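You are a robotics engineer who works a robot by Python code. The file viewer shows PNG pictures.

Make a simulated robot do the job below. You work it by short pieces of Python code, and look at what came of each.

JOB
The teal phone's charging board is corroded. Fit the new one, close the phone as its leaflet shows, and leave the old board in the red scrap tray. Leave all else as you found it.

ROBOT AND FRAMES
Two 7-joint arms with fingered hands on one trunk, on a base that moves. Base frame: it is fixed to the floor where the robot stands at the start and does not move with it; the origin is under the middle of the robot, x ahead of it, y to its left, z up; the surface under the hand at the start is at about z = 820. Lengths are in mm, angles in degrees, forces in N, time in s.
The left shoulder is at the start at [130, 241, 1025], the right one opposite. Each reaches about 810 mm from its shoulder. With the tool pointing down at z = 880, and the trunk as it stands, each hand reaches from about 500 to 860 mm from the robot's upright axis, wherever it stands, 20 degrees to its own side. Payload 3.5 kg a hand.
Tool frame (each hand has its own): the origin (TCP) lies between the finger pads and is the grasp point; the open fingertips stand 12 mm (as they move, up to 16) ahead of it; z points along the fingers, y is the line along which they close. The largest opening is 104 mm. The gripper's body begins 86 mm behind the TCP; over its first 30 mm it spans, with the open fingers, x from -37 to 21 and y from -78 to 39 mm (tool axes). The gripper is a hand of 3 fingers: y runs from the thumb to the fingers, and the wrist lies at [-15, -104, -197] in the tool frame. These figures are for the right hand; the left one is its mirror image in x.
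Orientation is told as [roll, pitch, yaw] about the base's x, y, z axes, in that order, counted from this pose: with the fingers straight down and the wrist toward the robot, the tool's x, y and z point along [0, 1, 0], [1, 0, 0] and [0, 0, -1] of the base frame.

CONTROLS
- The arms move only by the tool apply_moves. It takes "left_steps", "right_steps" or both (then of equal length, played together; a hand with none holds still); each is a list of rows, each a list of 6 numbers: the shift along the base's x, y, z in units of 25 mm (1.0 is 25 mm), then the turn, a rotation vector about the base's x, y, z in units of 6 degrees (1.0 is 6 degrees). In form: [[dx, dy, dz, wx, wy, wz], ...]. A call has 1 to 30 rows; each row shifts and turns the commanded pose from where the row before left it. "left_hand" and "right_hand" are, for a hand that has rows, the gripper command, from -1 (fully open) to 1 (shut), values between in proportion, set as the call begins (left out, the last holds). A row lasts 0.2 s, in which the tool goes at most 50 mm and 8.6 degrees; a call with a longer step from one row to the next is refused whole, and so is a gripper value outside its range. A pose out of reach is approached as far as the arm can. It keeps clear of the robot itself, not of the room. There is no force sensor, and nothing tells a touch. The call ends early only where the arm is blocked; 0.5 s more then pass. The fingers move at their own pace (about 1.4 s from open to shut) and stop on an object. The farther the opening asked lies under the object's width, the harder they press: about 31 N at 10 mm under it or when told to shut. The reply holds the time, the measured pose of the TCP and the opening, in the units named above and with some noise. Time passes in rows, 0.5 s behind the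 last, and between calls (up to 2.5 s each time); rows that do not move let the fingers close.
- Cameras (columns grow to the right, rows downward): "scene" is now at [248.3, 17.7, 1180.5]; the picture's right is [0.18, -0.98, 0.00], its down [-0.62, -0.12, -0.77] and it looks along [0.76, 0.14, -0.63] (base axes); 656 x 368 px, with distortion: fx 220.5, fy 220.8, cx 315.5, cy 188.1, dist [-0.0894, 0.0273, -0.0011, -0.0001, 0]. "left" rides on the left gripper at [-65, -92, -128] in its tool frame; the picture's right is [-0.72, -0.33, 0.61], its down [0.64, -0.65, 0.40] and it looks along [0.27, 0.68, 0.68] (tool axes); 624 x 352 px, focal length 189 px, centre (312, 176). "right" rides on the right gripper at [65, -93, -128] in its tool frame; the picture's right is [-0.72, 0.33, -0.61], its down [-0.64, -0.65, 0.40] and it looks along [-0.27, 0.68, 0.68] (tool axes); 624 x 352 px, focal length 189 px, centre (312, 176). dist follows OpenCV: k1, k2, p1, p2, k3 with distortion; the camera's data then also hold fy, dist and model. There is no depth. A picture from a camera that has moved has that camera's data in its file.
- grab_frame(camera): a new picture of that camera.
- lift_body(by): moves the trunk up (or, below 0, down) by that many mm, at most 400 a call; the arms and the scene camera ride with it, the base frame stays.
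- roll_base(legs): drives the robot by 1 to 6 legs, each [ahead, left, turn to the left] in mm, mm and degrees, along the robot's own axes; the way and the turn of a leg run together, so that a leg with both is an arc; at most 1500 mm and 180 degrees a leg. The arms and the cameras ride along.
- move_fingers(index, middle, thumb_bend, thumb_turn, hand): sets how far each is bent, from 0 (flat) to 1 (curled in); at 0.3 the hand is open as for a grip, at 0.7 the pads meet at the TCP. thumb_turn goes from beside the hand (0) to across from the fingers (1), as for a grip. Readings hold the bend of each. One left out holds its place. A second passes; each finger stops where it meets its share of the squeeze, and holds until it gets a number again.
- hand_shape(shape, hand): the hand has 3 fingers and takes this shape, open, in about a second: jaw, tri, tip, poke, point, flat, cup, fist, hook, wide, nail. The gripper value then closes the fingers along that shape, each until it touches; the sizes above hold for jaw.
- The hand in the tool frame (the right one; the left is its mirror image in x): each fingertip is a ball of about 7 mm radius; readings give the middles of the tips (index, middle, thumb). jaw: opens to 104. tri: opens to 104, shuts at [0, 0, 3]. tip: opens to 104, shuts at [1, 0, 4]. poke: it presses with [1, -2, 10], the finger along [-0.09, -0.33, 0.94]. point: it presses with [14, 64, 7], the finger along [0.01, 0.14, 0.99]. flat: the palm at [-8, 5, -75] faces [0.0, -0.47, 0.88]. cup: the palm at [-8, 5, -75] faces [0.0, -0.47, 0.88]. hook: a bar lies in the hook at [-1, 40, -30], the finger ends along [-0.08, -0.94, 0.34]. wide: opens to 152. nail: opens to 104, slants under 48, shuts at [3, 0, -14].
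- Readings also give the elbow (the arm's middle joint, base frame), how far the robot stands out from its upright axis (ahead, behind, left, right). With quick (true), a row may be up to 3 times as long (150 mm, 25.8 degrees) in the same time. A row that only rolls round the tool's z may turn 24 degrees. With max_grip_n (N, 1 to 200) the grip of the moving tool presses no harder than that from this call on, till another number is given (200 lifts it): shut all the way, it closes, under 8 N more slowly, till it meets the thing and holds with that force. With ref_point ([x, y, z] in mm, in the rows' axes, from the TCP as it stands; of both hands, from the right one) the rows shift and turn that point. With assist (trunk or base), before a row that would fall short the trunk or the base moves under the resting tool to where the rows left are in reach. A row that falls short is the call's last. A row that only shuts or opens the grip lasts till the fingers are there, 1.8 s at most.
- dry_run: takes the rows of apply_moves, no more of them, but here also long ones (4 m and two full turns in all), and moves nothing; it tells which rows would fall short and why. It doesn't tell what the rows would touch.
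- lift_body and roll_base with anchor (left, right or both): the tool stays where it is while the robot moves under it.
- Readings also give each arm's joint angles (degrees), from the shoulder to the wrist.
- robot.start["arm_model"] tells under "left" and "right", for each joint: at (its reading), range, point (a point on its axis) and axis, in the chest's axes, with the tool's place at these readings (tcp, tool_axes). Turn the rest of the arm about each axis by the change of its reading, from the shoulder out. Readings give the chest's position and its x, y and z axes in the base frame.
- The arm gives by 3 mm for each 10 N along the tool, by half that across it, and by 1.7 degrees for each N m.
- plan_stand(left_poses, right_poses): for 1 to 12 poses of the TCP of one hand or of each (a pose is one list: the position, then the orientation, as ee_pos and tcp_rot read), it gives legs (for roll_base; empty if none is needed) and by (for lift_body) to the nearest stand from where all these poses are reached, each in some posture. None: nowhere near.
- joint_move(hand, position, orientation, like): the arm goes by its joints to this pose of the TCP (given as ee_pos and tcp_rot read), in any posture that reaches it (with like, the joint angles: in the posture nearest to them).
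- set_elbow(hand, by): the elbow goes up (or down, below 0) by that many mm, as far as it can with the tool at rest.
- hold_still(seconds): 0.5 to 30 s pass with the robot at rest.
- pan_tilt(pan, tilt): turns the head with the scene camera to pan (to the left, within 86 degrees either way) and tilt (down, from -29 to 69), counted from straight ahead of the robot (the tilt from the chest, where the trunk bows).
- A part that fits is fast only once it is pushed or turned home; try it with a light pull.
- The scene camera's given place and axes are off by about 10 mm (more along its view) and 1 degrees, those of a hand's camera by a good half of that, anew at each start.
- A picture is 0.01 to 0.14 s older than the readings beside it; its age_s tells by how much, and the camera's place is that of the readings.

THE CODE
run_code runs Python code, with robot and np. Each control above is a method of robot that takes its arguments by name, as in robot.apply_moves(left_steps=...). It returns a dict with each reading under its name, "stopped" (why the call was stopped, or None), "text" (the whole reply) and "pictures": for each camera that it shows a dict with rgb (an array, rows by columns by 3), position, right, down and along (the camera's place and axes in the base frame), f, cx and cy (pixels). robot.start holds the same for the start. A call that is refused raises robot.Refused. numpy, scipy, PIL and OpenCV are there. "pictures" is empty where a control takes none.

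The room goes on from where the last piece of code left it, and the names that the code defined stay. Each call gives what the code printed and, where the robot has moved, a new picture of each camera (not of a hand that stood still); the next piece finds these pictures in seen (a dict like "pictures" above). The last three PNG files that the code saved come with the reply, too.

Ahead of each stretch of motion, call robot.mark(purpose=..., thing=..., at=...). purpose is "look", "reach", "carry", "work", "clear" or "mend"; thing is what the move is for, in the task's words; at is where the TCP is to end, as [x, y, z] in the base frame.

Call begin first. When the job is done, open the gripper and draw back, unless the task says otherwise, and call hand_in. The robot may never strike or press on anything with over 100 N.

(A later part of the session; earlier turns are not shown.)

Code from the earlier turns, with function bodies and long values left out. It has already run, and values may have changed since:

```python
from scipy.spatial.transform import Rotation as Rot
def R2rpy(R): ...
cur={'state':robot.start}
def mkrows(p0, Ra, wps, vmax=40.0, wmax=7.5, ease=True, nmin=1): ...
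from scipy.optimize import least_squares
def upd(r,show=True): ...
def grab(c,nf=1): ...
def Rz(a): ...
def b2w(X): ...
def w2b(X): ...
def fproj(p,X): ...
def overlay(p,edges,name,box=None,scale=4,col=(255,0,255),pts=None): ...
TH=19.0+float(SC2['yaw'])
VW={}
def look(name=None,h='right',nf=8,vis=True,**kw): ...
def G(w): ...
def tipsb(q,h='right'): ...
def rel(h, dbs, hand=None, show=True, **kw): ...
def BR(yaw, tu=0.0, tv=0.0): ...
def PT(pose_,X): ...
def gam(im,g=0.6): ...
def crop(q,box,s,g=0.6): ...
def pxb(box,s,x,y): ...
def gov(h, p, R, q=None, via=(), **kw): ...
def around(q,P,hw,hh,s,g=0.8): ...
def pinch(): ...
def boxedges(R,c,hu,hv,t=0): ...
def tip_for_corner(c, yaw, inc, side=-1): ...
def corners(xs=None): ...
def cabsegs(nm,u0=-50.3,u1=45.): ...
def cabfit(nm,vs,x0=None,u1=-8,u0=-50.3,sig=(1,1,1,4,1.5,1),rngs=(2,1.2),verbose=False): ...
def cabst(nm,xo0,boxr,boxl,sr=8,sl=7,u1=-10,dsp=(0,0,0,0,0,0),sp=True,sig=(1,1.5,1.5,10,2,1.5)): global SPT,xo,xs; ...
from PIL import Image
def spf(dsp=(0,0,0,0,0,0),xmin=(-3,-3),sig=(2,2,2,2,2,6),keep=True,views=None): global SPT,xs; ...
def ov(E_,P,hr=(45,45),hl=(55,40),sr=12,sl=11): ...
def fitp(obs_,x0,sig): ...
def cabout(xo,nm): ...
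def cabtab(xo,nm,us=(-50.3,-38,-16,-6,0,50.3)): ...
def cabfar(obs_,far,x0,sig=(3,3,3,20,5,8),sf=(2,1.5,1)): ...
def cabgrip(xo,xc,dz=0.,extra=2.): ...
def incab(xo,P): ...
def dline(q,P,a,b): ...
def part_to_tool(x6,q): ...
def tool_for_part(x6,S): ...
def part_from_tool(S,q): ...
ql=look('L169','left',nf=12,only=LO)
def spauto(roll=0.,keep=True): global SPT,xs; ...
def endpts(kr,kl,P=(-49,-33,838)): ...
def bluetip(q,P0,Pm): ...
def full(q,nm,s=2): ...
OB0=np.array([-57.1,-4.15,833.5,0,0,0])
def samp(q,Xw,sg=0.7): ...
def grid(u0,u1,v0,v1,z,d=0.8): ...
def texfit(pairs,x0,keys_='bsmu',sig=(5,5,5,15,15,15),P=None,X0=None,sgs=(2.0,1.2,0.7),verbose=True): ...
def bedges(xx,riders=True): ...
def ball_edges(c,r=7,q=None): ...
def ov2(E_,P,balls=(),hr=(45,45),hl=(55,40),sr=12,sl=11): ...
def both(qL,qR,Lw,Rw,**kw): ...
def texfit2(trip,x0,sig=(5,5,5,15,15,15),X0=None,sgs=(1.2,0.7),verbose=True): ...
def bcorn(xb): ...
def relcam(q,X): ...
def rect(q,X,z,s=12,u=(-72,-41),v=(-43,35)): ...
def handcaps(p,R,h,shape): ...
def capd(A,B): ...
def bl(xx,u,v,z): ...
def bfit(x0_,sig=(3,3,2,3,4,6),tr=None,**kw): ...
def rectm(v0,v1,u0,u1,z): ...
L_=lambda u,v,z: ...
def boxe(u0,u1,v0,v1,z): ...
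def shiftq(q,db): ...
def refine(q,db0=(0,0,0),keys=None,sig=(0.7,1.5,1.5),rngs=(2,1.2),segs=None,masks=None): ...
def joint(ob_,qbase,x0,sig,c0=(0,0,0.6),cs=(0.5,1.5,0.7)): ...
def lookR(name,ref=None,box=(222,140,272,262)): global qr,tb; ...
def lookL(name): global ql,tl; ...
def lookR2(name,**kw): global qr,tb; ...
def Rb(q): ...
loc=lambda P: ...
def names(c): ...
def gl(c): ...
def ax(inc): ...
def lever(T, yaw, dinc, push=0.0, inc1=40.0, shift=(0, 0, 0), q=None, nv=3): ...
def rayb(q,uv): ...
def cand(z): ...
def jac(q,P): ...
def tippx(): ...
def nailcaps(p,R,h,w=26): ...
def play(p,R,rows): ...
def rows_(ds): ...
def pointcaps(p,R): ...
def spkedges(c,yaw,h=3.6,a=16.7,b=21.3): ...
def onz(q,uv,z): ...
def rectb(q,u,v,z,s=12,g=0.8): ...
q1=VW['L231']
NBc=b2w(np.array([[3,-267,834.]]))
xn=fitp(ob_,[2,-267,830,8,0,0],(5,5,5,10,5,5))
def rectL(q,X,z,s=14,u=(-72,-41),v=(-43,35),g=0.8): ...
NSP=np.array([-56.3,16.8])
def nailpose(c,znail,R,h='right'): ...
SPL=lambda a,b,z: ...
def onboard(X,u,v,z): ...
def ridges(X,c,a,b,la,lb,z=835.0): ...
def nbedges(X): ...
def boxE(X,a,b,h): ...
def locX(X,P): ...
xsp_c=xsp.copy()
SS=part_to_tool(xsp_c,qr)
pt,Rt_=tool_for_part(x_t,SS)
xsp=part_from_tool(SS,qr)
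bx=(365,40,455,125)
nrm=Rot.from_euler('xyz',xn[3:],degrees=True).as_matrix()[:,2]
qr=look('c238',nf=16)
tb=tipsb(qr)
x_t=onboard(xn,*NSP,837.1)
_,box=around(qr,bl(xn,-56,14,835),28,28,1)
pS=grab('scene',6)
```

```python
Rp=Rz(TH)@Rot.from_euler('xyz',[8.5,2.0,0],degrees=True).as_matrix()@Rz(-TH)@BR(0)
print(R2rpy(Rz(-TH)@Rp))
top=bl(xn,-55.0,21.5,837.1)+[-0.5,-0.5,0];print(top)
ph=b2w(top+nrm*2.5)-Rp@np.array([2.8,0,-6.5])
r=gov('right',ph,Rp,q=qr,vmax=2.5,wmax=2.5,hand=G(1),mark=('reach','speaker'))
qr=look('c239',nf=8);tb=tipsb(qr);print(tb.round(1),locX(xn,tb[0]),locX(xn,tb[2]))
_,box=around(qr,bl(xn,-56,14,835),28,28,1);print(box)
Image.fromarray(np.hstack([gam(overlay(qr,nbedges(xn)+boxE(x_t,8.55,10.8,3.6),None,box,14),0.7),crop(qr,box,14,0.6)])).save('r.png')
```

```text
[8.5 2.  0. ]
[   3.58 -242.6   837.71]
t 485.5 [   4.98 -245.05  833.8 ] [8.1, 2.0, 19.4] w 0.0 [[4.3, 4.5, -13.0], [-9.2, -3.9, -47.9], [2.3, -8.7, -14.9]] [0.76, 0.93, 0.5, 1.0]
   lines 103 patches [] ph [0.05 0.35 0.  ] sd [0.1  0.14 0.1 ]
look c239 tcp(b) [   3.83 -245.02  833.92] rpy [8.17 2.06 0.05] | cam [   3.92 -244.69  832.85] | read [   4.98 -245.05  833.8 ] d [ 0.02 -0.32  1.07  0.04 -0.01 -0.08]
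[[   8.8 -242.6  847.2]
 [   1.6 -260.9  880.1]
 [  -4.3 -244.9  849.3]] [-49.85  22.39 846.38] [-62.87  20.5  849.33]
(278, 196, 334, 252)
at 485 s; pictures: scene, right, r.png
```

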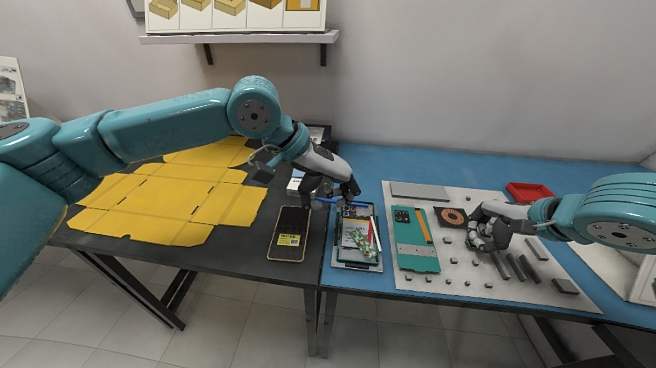

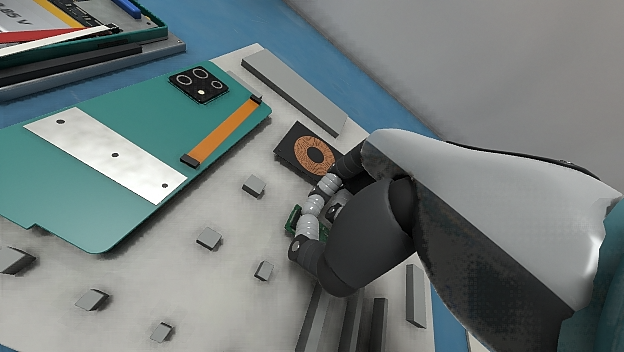

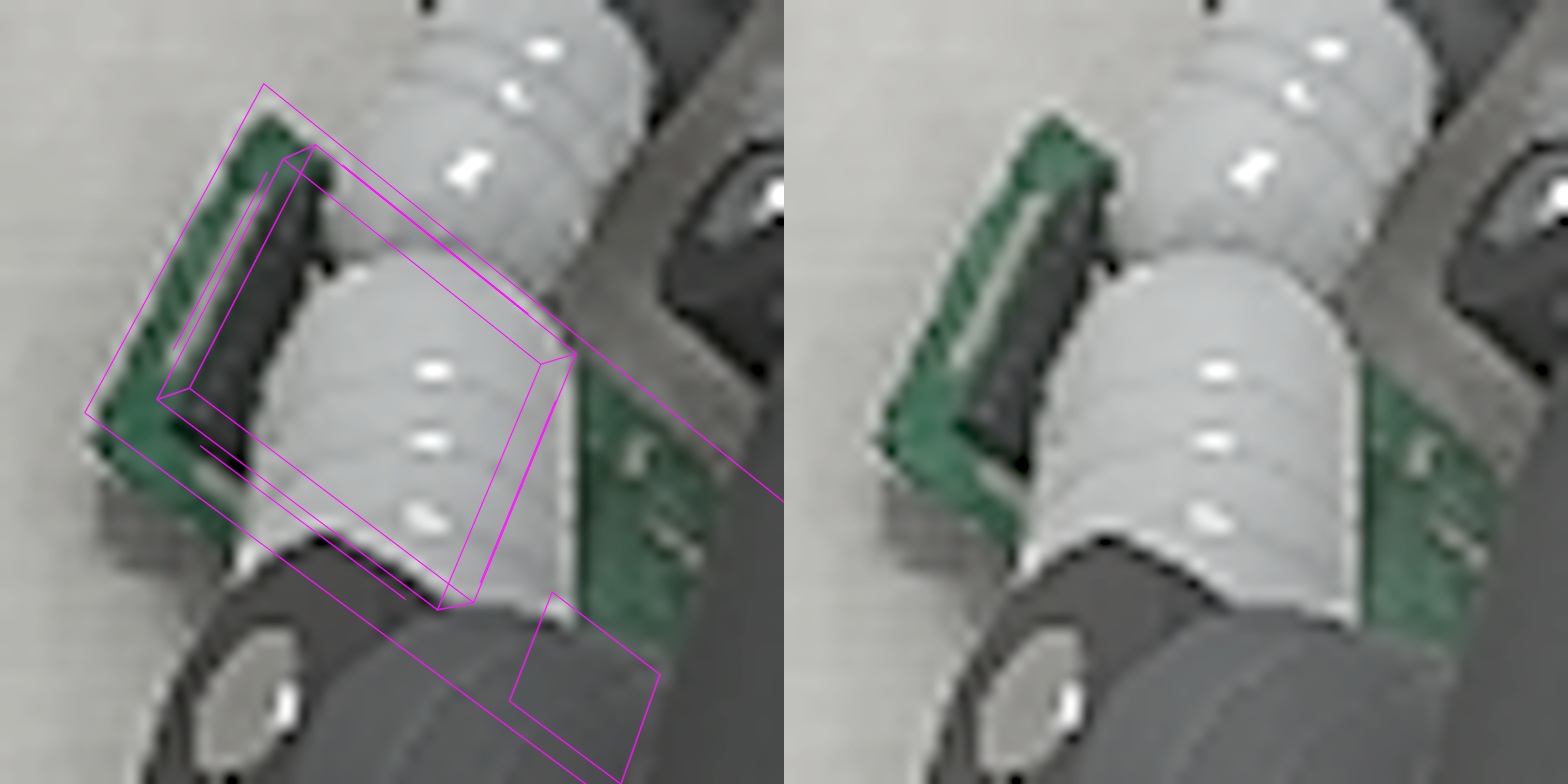

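```python
robot.mark(purpose='work',thing='speaker',at=[float(x) for x in qr['tcp']-np.array([0,0,5.4])])
rel('right',[(-0.8,0.2,-1.6),(-0.3,0.2,-1.4),(0,0.1,-1.3),(0,0.1,-1.1)])
qr=look('c240',nf=8);tb=tipsb(qr);print(tb.round(1),locX(xn,tb[0]),locX(xn,tb[2]))
_,box=around(qr,bl(xn,-56,14,835),28,28,1);print(box)
Image.fromarray(np.hstack([gam(overlay(qr,nbedges(xn)+boxE(x_t,8.55,10.8,3.6),None,box,14),0.7),crop(qr,box,14,0.6)])).save('r.png')
```

```text
t 486.7 stop None [   3.97 -245.22  827.9 ] [8.2, 1.8, 19.3] w 0.0 [[5.0, 2.4, -13.9], [-8.3, -2.8, -56.1], [2.2, -5.9, -15.1]]
   lines 97 patches [] ph [0.05 0.35 0.  ] sd [0.1  0.13 0.1 ]
look c240 tcp(b) [   2.94 -244.4   829.4 ] rpy [ 8.23  1.89 -0.  ] | cam [   3.06 -244.81  830.43] | read [   3.97 -245.22  827.9 ] d [-0.15  0.38 -0.97  0.03  0.03 -0.07]
[[   5.8 -241.4  843.8]
 [   1.9 -260.6  883.8]
 [  -2.4 -244.4  844.8]] [-53.    23.04 842.93] [-61.2   20.31 844.78]
(282, 193, 338, 249)
at 487 s; pictures: scene, right, r.png
```

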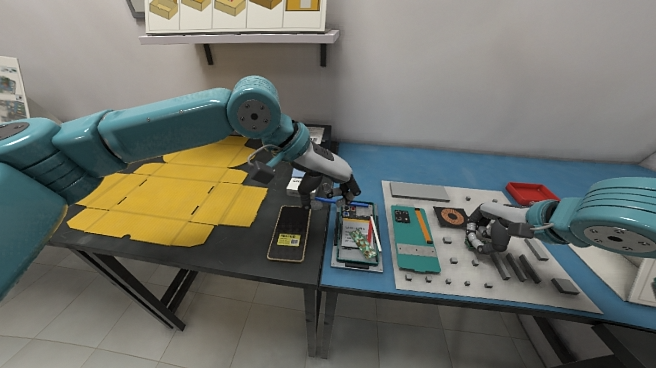

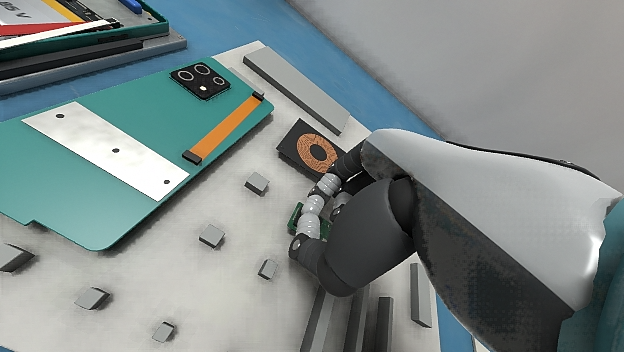

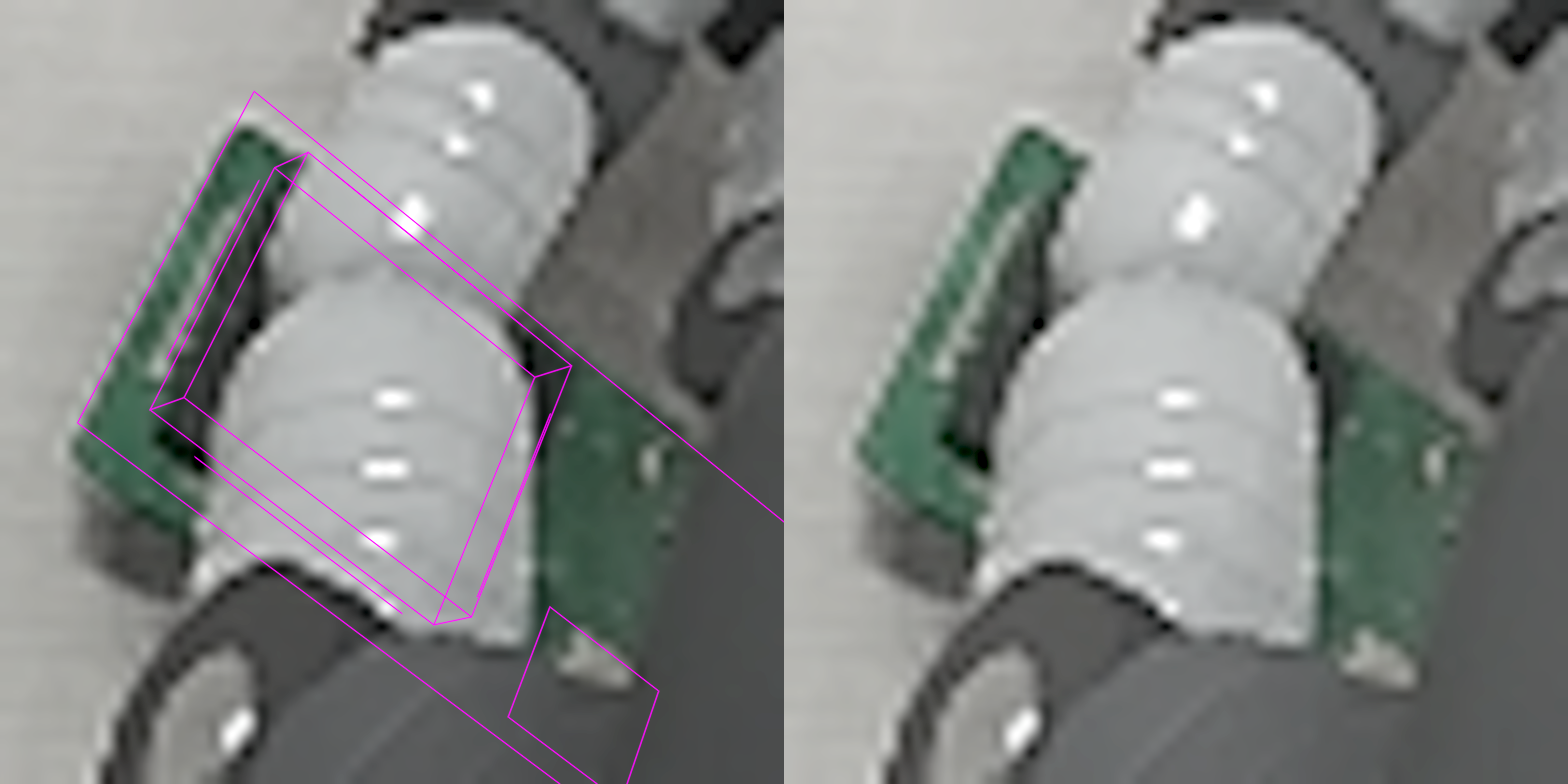

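```python
rel('right',[(0.3,0,-1.0),(0.3,0,-1.0)])
qr=look('c241',nf=8);tb=tipsb(qr);print(tb.round(1),locX(xn,tb[0]),locX(xn,tb[2]))
_,box=around(qr,bl(xn,-56,14,835),28,28,1);print(box)
Image.fromarray(np.hstack([gam(overlay(qr,nbedges(xn)+boxE(x_t,8.55,10.8,3.6),None,box,14),0.7),crop(qr,box,14,0.6)])).save('r.png')
```

```text
t 487.2 stop None [   4.19 -245.19  827.7 ] [8.2, 1.8, 19.3] w 0.0 [[5.0, 2.4, -13.9], [-7.7, -3.0, -57.0], [2.3, -7.1, -16.4]]
   lines 95 patches [] ph [0.05 0.35 0.  ] sd [0.09 0.14 0.1 ]
look c241 tcp(b) [   3.02 -244.33  829.27] rpy [8.24 1.84 0.01] | cam [   3.24 -244.76  830.23] | read [   4.19 -245.19  827.7 ] d [-0.22  0.39 -0.88  0.02  0.05 -0.06]
[[   5.9 -241.4  843.7]
 [   1.8 -260.1  884.6]
 [  -3.5 -244.4  846. ]] [-52.94  23.09 842.79] [-62.24  20.48 846.01]
(282, 193, 338, 249)
at 487 s; pictures: scene, r.png
```

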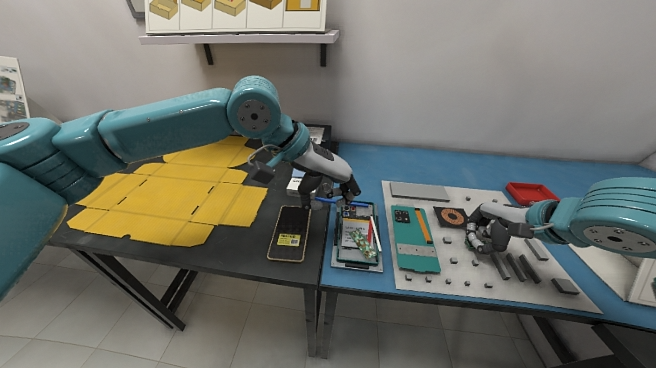

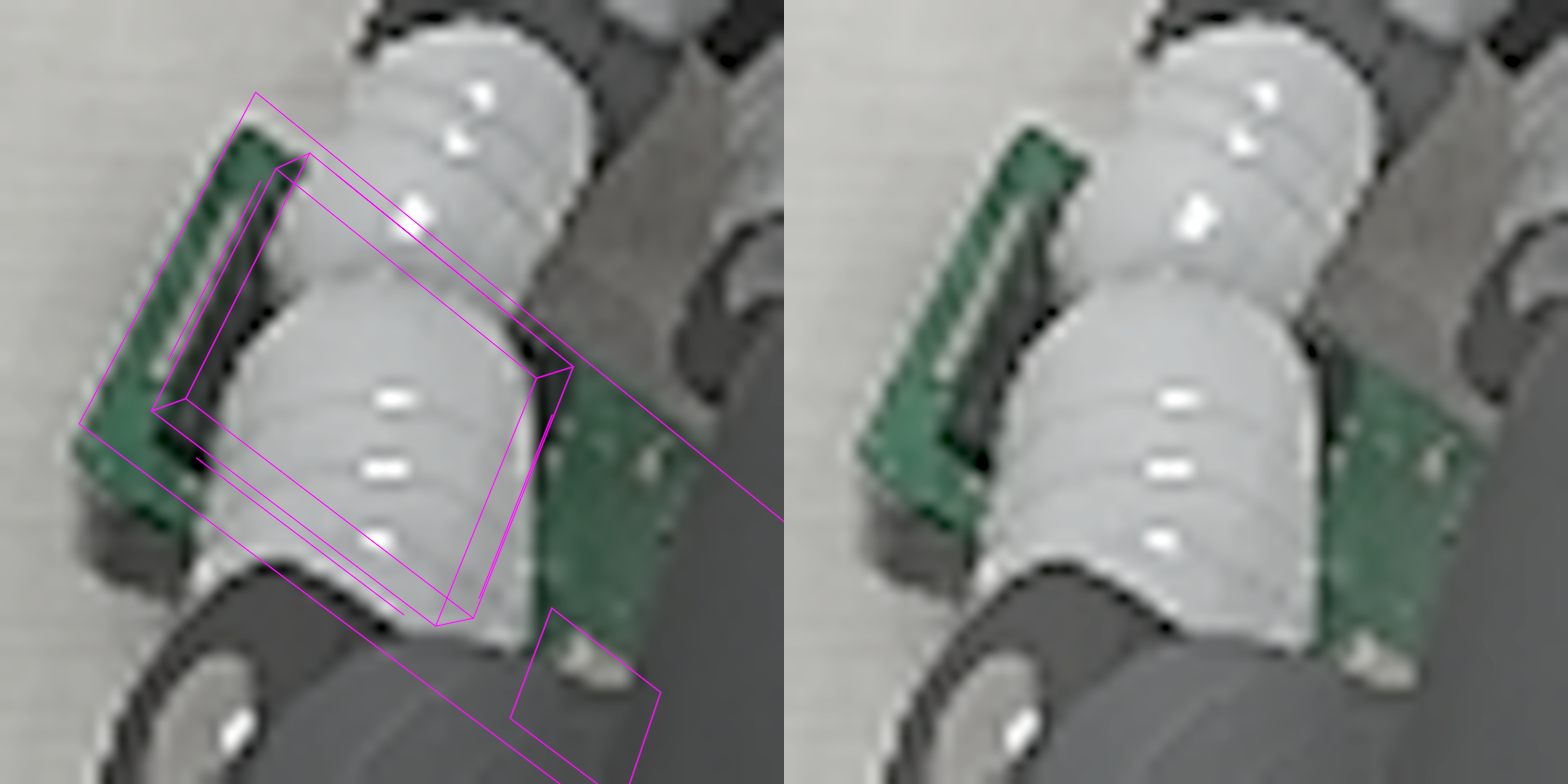

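```python
Rg=Rz(TH)@Rot.from_euler('xyz',[8.5,-3.0,0],degrees=True).as_matrix()@Rz(-TH)@BR(0)
xn2=xn.copy();xn2[:2]+=[-1.3,-0.4]
cg=bl(xn2,-56.3,12.5,837.1+3.0);pt=b2w(cg)-Rg@np.array([2.5,0,-7.1])
robot.mark(purpose='reach',thing='new charging board',at=[float(x) for x in pt])
rel('right',[(0,0,2.5),(0,0,2.5),(0,0,1.5)],show=False)
p0=qr['tcp']+np.array([0,0,6.5-2.9])
rows=mkrows(p0,qr['Rt'],[(pt,Rg)],2.5,2.5);r=upd(robot.apply_moves(right_steps=rows,right_hand=G(23)),False)
qr=look('c242',nf=16);tb=tipsb(qr);print(tb.round(1),locX(xn2,tb[0]),locX(xn2,tb[2]))
_,box=around(qr,bl(xn,-56,14,835),28,28,1);print(box)
Image.fromarray(np.hstack([gam(overlay(qr,nbedges(xn2)+boxE(onboard(xn2,*NSP,837.1),8.55,10.8,3.6),None,box,14),0.7),crop(qr,box,14,0.6)])).save('r.png')
```

```text
lines 91 patches [] ph [0.05 0.35 0.  ] sd [0.1  0.18 0.12]
look c242 tcp(b) [   2.19 -253.5   832.92] rpy [ 8.37 -2.86  0.07] | cam [   2.71 -252.5   832.85] | read [   2.78 -253.17  832.4 ] d [ 0.03 -1.31  0.21  0.11  0.08 -0.03]
[[  20.2 -253.3  848.2]
 [  -3.3 -268.6  879.3]
 [ -17.6 -254.1  847.5]] [-37.15  12.34 848.31] [-74.85  11.54 849.41]
(271, 188, 327, 244)
at 489 s; pictures: scene, right, r.png
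```

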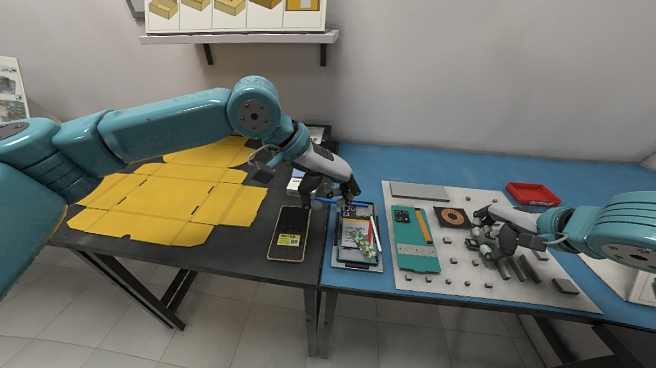

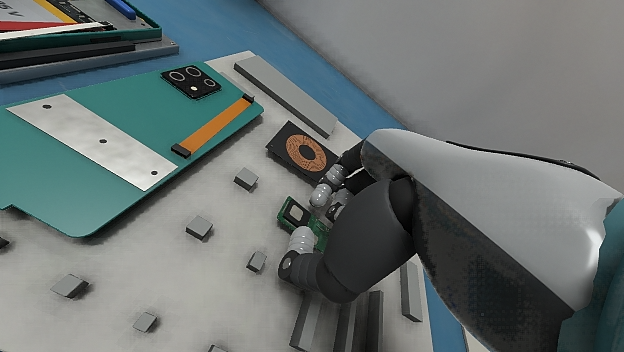

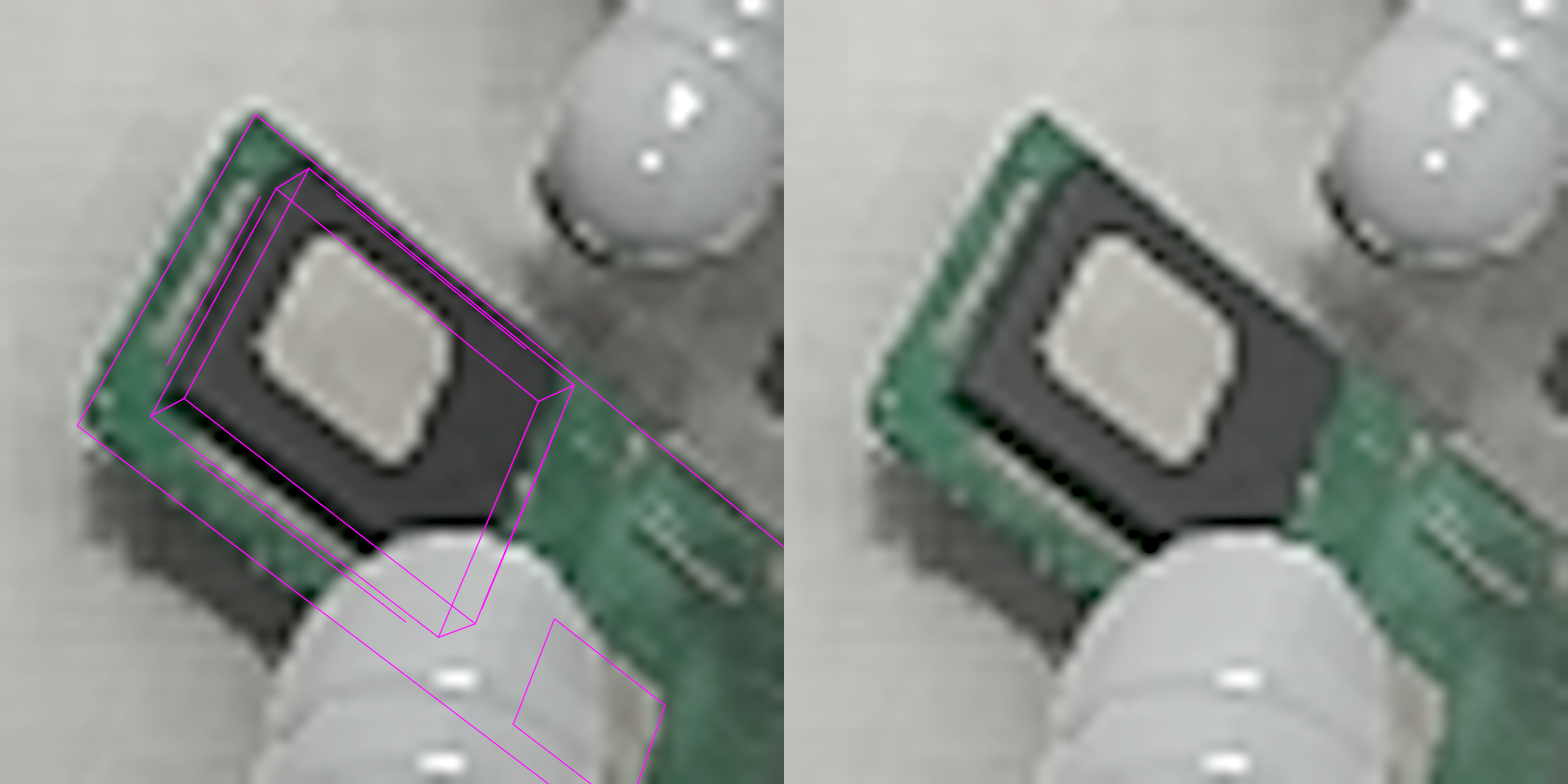

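```python
rel('right',[tuple(-2.2*nrm+[0,0.4,0]),tuple(-2.0*nrm+[0,0.4,0]),tuple(-1.4*nrm)],show=False)
qr=look('c243',nf=8);tb=tipsb(qr);print(tb.round(1),locX(xn2,tb[0]),locX(xn2,tb[2]))
```

```text
lines 90 patches [] ph [0.05 0.35 0.  ] sd [0.09 0.14 0.11]
look c243 tcp(b) [   1.68 -252.6   826.28] rpy [ 8.3  -2.82  0.06] | cam [   1.62 -251.58  825.89] | read [   2.82 -252.76  824.7 ] d [ 0.4  -1.18  0.41  0.08  0.01  0.04]
[[  19.7 -252.4  841.6]
 [  -3.8 -267.6  872.7]
 [ -18.1 -253.2  840.9]] [-37.95  12.26 841.62] [-75.65  11.48 842.75]
at 490 s; pictures: scene, right
```

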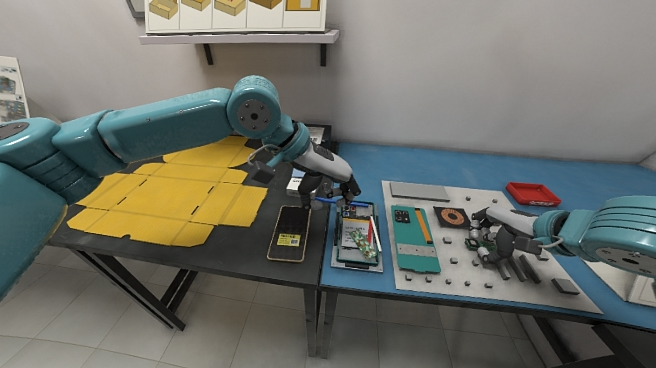

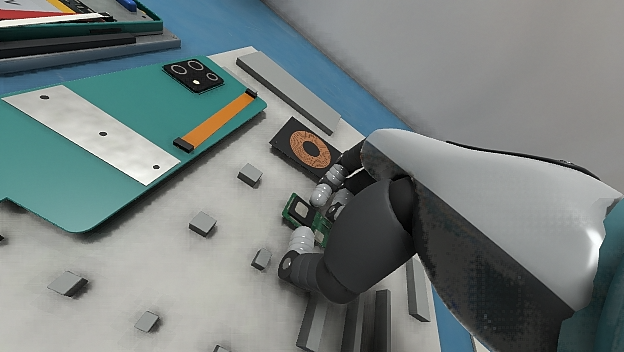

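```python
print(cur['state']['right_fingertips'])
rel('right',[tuple(1.4*nrm+[0.3,0,0])],show=False)
rel('right',[(0,0,0)],hand=1,max_grip_n=8)
qr=look('c244',nf=8);tb=tipsb(qr);print(tb.round(1),locX(xn2,tb[0]),locX(xn2,tb[2]))
robot.mark(purpose='carry',thing='new charging board',at=[float(x) for x in qr['tcp']+np.array([0,0,8.])])
rel('right',[(0,0,2),(0,0,3),(0,0,3)])
qr=look('c245',nf=12);tb=tipsb(qr)
_,box=around(qr,bl(xn,-56,5,838),42,42,1);print(box)
Image.fromarray(np.hstack([crop(VW['c244'],box,9,0.6),crop(qr,box,9,0.6)])).save('r.png')
```

```text
[[2.3, 18.7, -14.2], [-8.1, -3.2, -48.3], [1.7, -19.0, -15.5]]
t 492.1 stop None [   1.49 -252.62  826.6 ] [8.3, -2.8, 19.4] w 8.4 [[4.3, 7.3, -16.4], [-7.7, -2.4, -51.9], [3.4, -10.6, -17.0]]
   lines 90 patches [] ph [0.05 0.35 0.  ] sd [0.09 0.13 0.11]
look c244 tcp(b) [   1.63 -252.56  827.7 ] rpy [ 8.34 -2.79  0.1 ] | cam [   1.24 -251.56  828.  ] | read [   1.49 -252.62  826.6 ] d [ 0.71 -0.82 -0.29  0.02  0.01 -0.03]
[[   8.1 -250.7  844.9]
 [  -3.2 -267.7  877.8]
 [  -9.8 -251.7  844.5]] [-49.35  14.45 845.16] [-67.25  13.46 845.7 ]
t 493.4 stop None [   1.21 -252.52  835.7 ] [8.4, -2.9, 19.4] w 0.1 [[5.4, 2.9, -13.2], [-8.4, -3.0, -53.3], [3.6, -7.1, -15.3]]
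   lines 92 patches [] ph [0.05 0.35 0.  ] sd [0.1  0.15 0.12]
look c245 tcp(b) [   1.82 -252.48  836.11] rpy [ 8.29 -2.85  0.09] | cam [   2.06 -252.23  835.29] | read [   1.21 -252.52  835.7 ] d [-0.11 -0.6   0.86  0.12  0.01  0.01]
(267, 181, 351, 265)
at 493 s; pictures: scene, right, r.png
```

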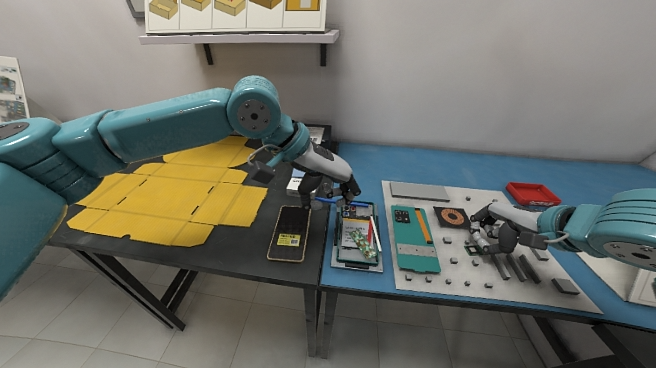

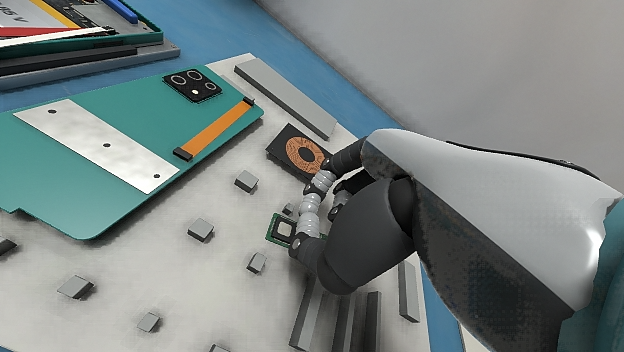

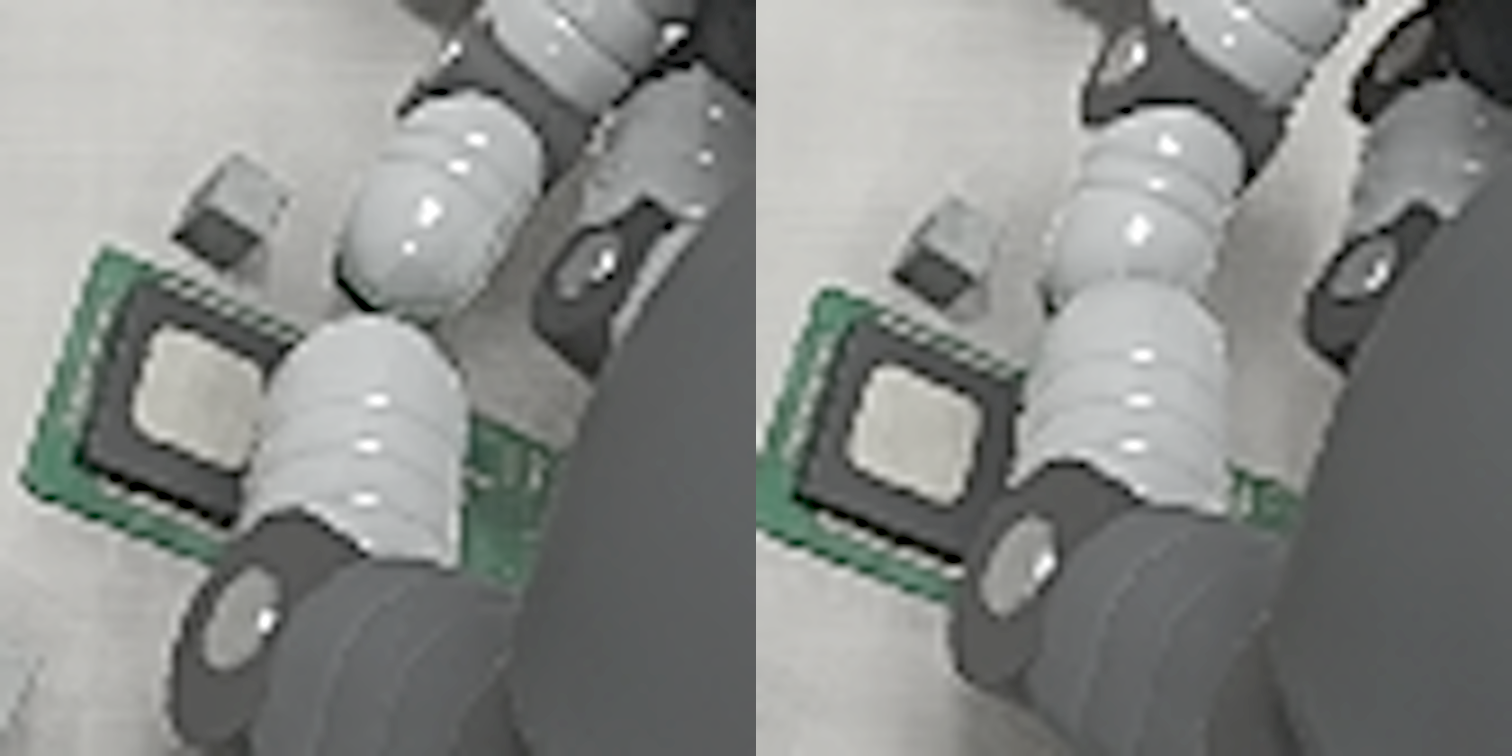

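```python
box=(258,196,338,266)
Image.fromarray(crop(qr,box,14,0.6)).save('r.png')
pS=grab('scene',6);Image.fromarray(crop(pS,(440,215,540,290),11,0.8)).save('s.png')
lookL('L245');uv=fproj(ql,NBc)[0].astype(int);print(uv);Image.fromarray(crop(ql,(uv[0]-35,uv[1]-35,uv[0]+35,uv[1]+35),14,0.7)).save('l.png')
```

```text
lines 96 patches ['lab', 'scrNL', 'scrNR', 'tph_nr', 'blue', 'pcb', 'bLi', 'binp', 'byel'] ph [0.47 0.09 0.04] sd [0.21 0.21 0.31]
look L245 tcp(b) [ -5.41  59.17 903.28] rpy [ -0.08  -0.06 -69.75] | cam [ -3.71  59.76 902.28] | read [ -6.73  60.5  902.1 ] d [-1.44 -1.16  0.98 -0.03 -0.    0.06]
[322  75]
at 493 s; pictures: r.png, s.png, l.png
```

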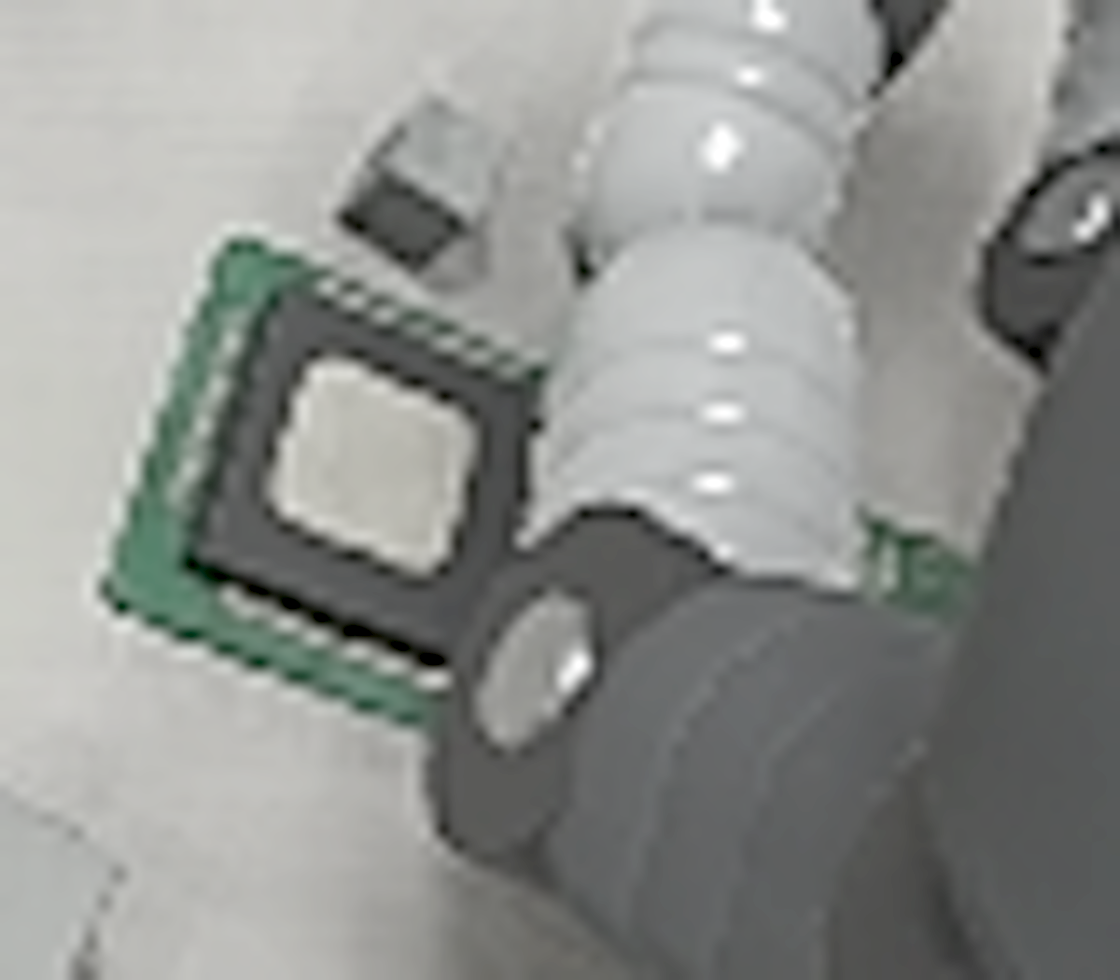

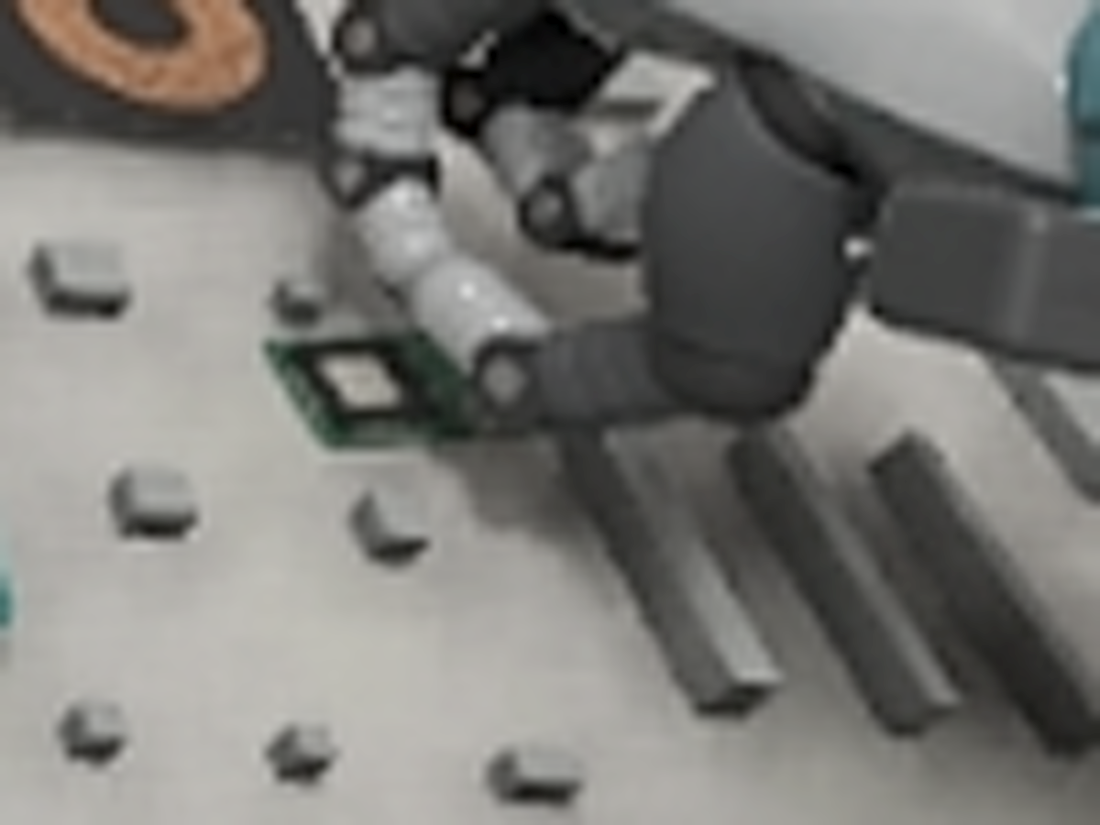

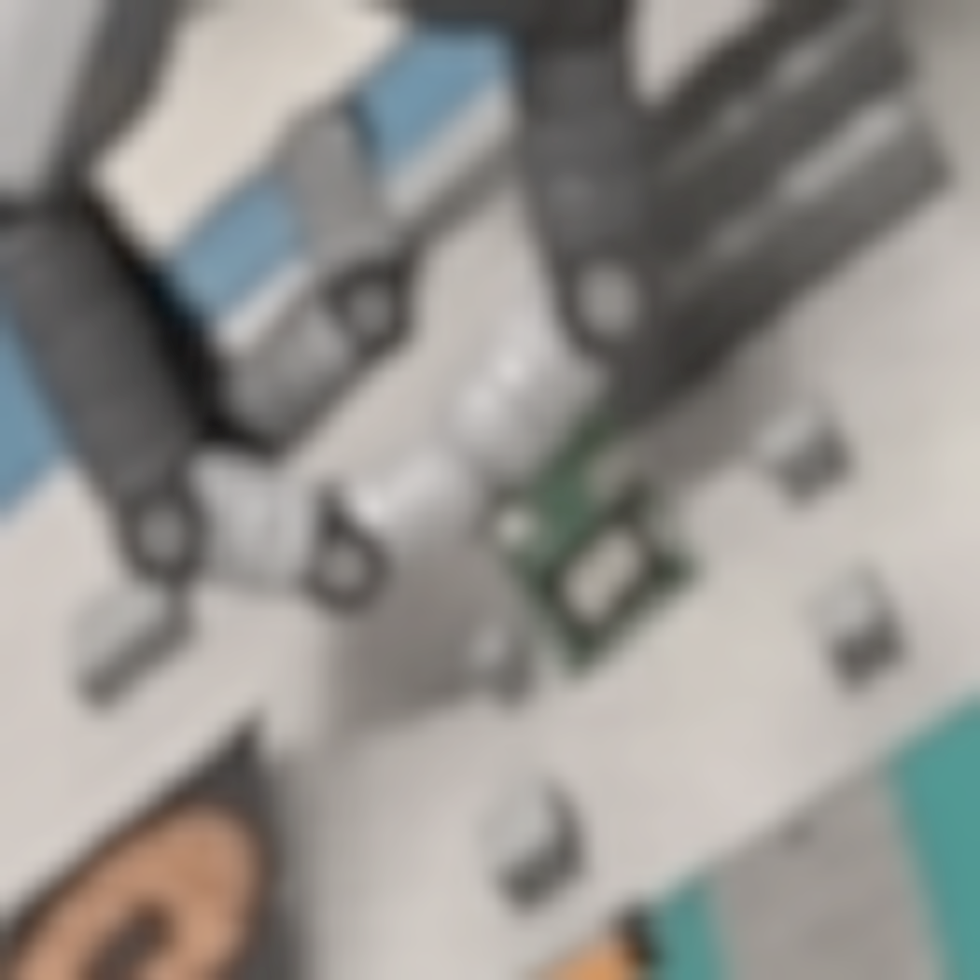

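```python
def fitpl(pts,lns,x0,sig):
    # pts: (q,uv,X); lns: (q,uv,XA,XB) pixel lies on the projected edge
    x0=np.array(x0,float)
    def f(v):
        o=[(fproj(q,PT(v,X))[0]-uv)/0.4 for q,uv,X in pts]
        for q,uv,A,B in lns:
            a=fproj(q,PT(v,A))[0];b=fproj(q,PT(v,B))[0];e=(b-a)/np.linalg.norm(b-a);o.append([((uv-a)[0]*e[1]-(uv-a)[1]*e[0])/0.3])
        return np.concatenate(o+[(v-x0)/np.array(sig)])
    s=least_squares(f,x0);print('fit',s.x.round(2),'res',(s.fun[:-6]*0.4).round(1));return s.x
bx=(287,40,357,110)
FL,NL,FR,NR=L_(-44.5,31,833.5),L_(-68,31,833.5),L_(-44.5,-39.3,833.5),L_(-68,-39.3,833.5)
pts=[(qr,pxb(box,14,228,232),FL),(qr,pxb(box,14,98,598),NL),(qr,pxb(box,14,278,288),L_(-47.8,27.5,837.1)),(qr,pxb(box,14,203,548),L_(-64.8,27.5,837.1)),(ql,pxb(bx,14,580,668),FL),(ql,pxb(bx,14,702,568),NL)]
lns=[(qr,pxb(box,14,430,728),NL,NR),(qr,pxb(box,14,870,508),FL,FR),(qr,pxb(box,14,970,560),FL,FR)]
xn=fitpl(pts,lns,[-5,-265,825,0,0,10],(10,10,3,8,15,15))
print([bl(xn,*c).round(1).tolist() for c in [(-68,31,833.5),(-44.5,31,833.5),(-44.5,-39.3,833.5),(-68,-39.3,833.5),(-56.3,16.8,837.1)]])
xn_f=fitpl(pts,lns,[-5,-265,825,0,0,10],(10,10,0.1,0.1,0.1,15))
print('small block top',[onz(qr,pxb(box,14,*p_),833.2).round(1).tolist() for p_ in [(385,172),(470,225),(437,92)]],'bottom',onz(qr,pxb(box,14,335,215),823.9).round(1))
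Image.fromarray(gam(overlay(qr,nbedges(xn)+boxE(onboard(xn,*NSP,837.1),8.55,10.8,3.6),None,box,14),0.7)).save('r.png')
```

```text
fit [  -6.13 -266.01  826.6    -0.62    0.38   10.34] res [-0.2  0.1  0.1  0.3  0.6 -0.7 -0.2  0.  -0.4  0.8  0.5 -0.5  0.1  0.4 -0.3]
[[-23.2, -233.4, 826.3], [-0.0, -229.2, 826.1], [12.6, -298.3, 826.9], [-10.5, -302.5, 827.1], [-9.1, -245.2, 830.0]]
fit [  -5.28 -266.17  825.04    0.02   -0.     10.81] res [-0.3  0.2  0.2  0.4  0.5 -0.5 -0.1  0.1 -0.3  1.4  0.5  0.1  0.   0.5 -0.3]
small block top [[5.0, -234.7, 833.2], [5.2, -240.8, 833.2], [11.9, -235.2, 833.2]] bottom [   6.7 -234.8  823.9]
at 493 s; pictures: r.png
```

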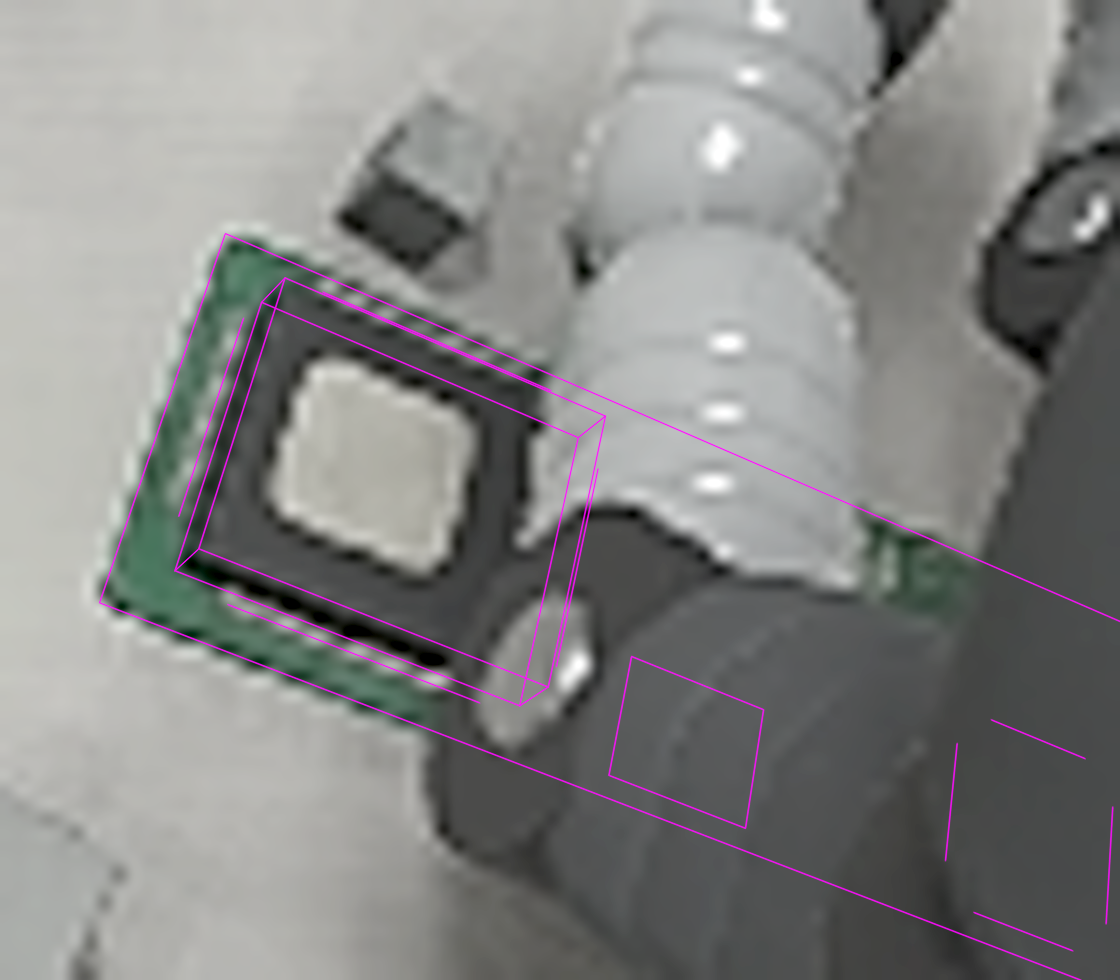

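```python
xn=xn_f.copy();xn[2]=825.1
Rg=BR(10.8);Rg=Rz(TH+10.8)@Rot.from_euler('y',-2.0,degrees=True).as_matrix()@Rz(-TH-10.8)@Rg
cg=bl(xn,-56.3,10.0,837.1+4.5);print(cg);pt=b2w(cg)-Rg@np.array([2.3,0,-7.3])
r=gov('right',pt,Rg,q=qr,vmax=4,wmax=4,hand=G(21),mark=('mend','new charging board'))
qr=look('c246',nf=12);tb=tipsb(qr);print(tb.round(1),locX(xn,tb[0]),locX(xn,tb[2]))
_,box=around(qr,bl(xn,-56,12,838),36,36,1);print(box)
Image.fromarray(gam(overlay(qr,nbedges(xn)+boxE(onboard(xn,*NSP,837.1),8.55,10.8,3.6),None,box,14),0.7)).save('r.png')
```

```text
[  -7.15 -252.13  833.2 ]
t 494.9 [  -4.8  -254.87  824.8 ] [0.1, -2.4, 30.2] w 21.1 [[1.5, 17.6, -14.0], [-9.1, -4.0, -47.0], [3.4, -18.3, -14.9]] [0.72, 0.93, 0.5, 1.0]
   lines 150 patches [] ph [0.05 0.35 0.  ] sd [0.09 0.12 0.08]
look c246 tcp(b) [  -5.19 -253.62  825.5 ] rpy [ 0.2  -2.3  10.89] | cam [  -4.29 -253.4   825.04] | read [  -4.8  -254.87  824.8 ] d [-0.78 -0.65  0.48  0.02  0.    0.05]
[[  11.2 -249.   840.2]
 [  -9.2 -263.8  872.3]
 [ -24.4 -253.9  839.7]] [-37.63   9.65 848.59] [-73.54  11.5  848.06]
(265, 181, 337, 253)
at 495 s; pictures: scene, right, r.png
```

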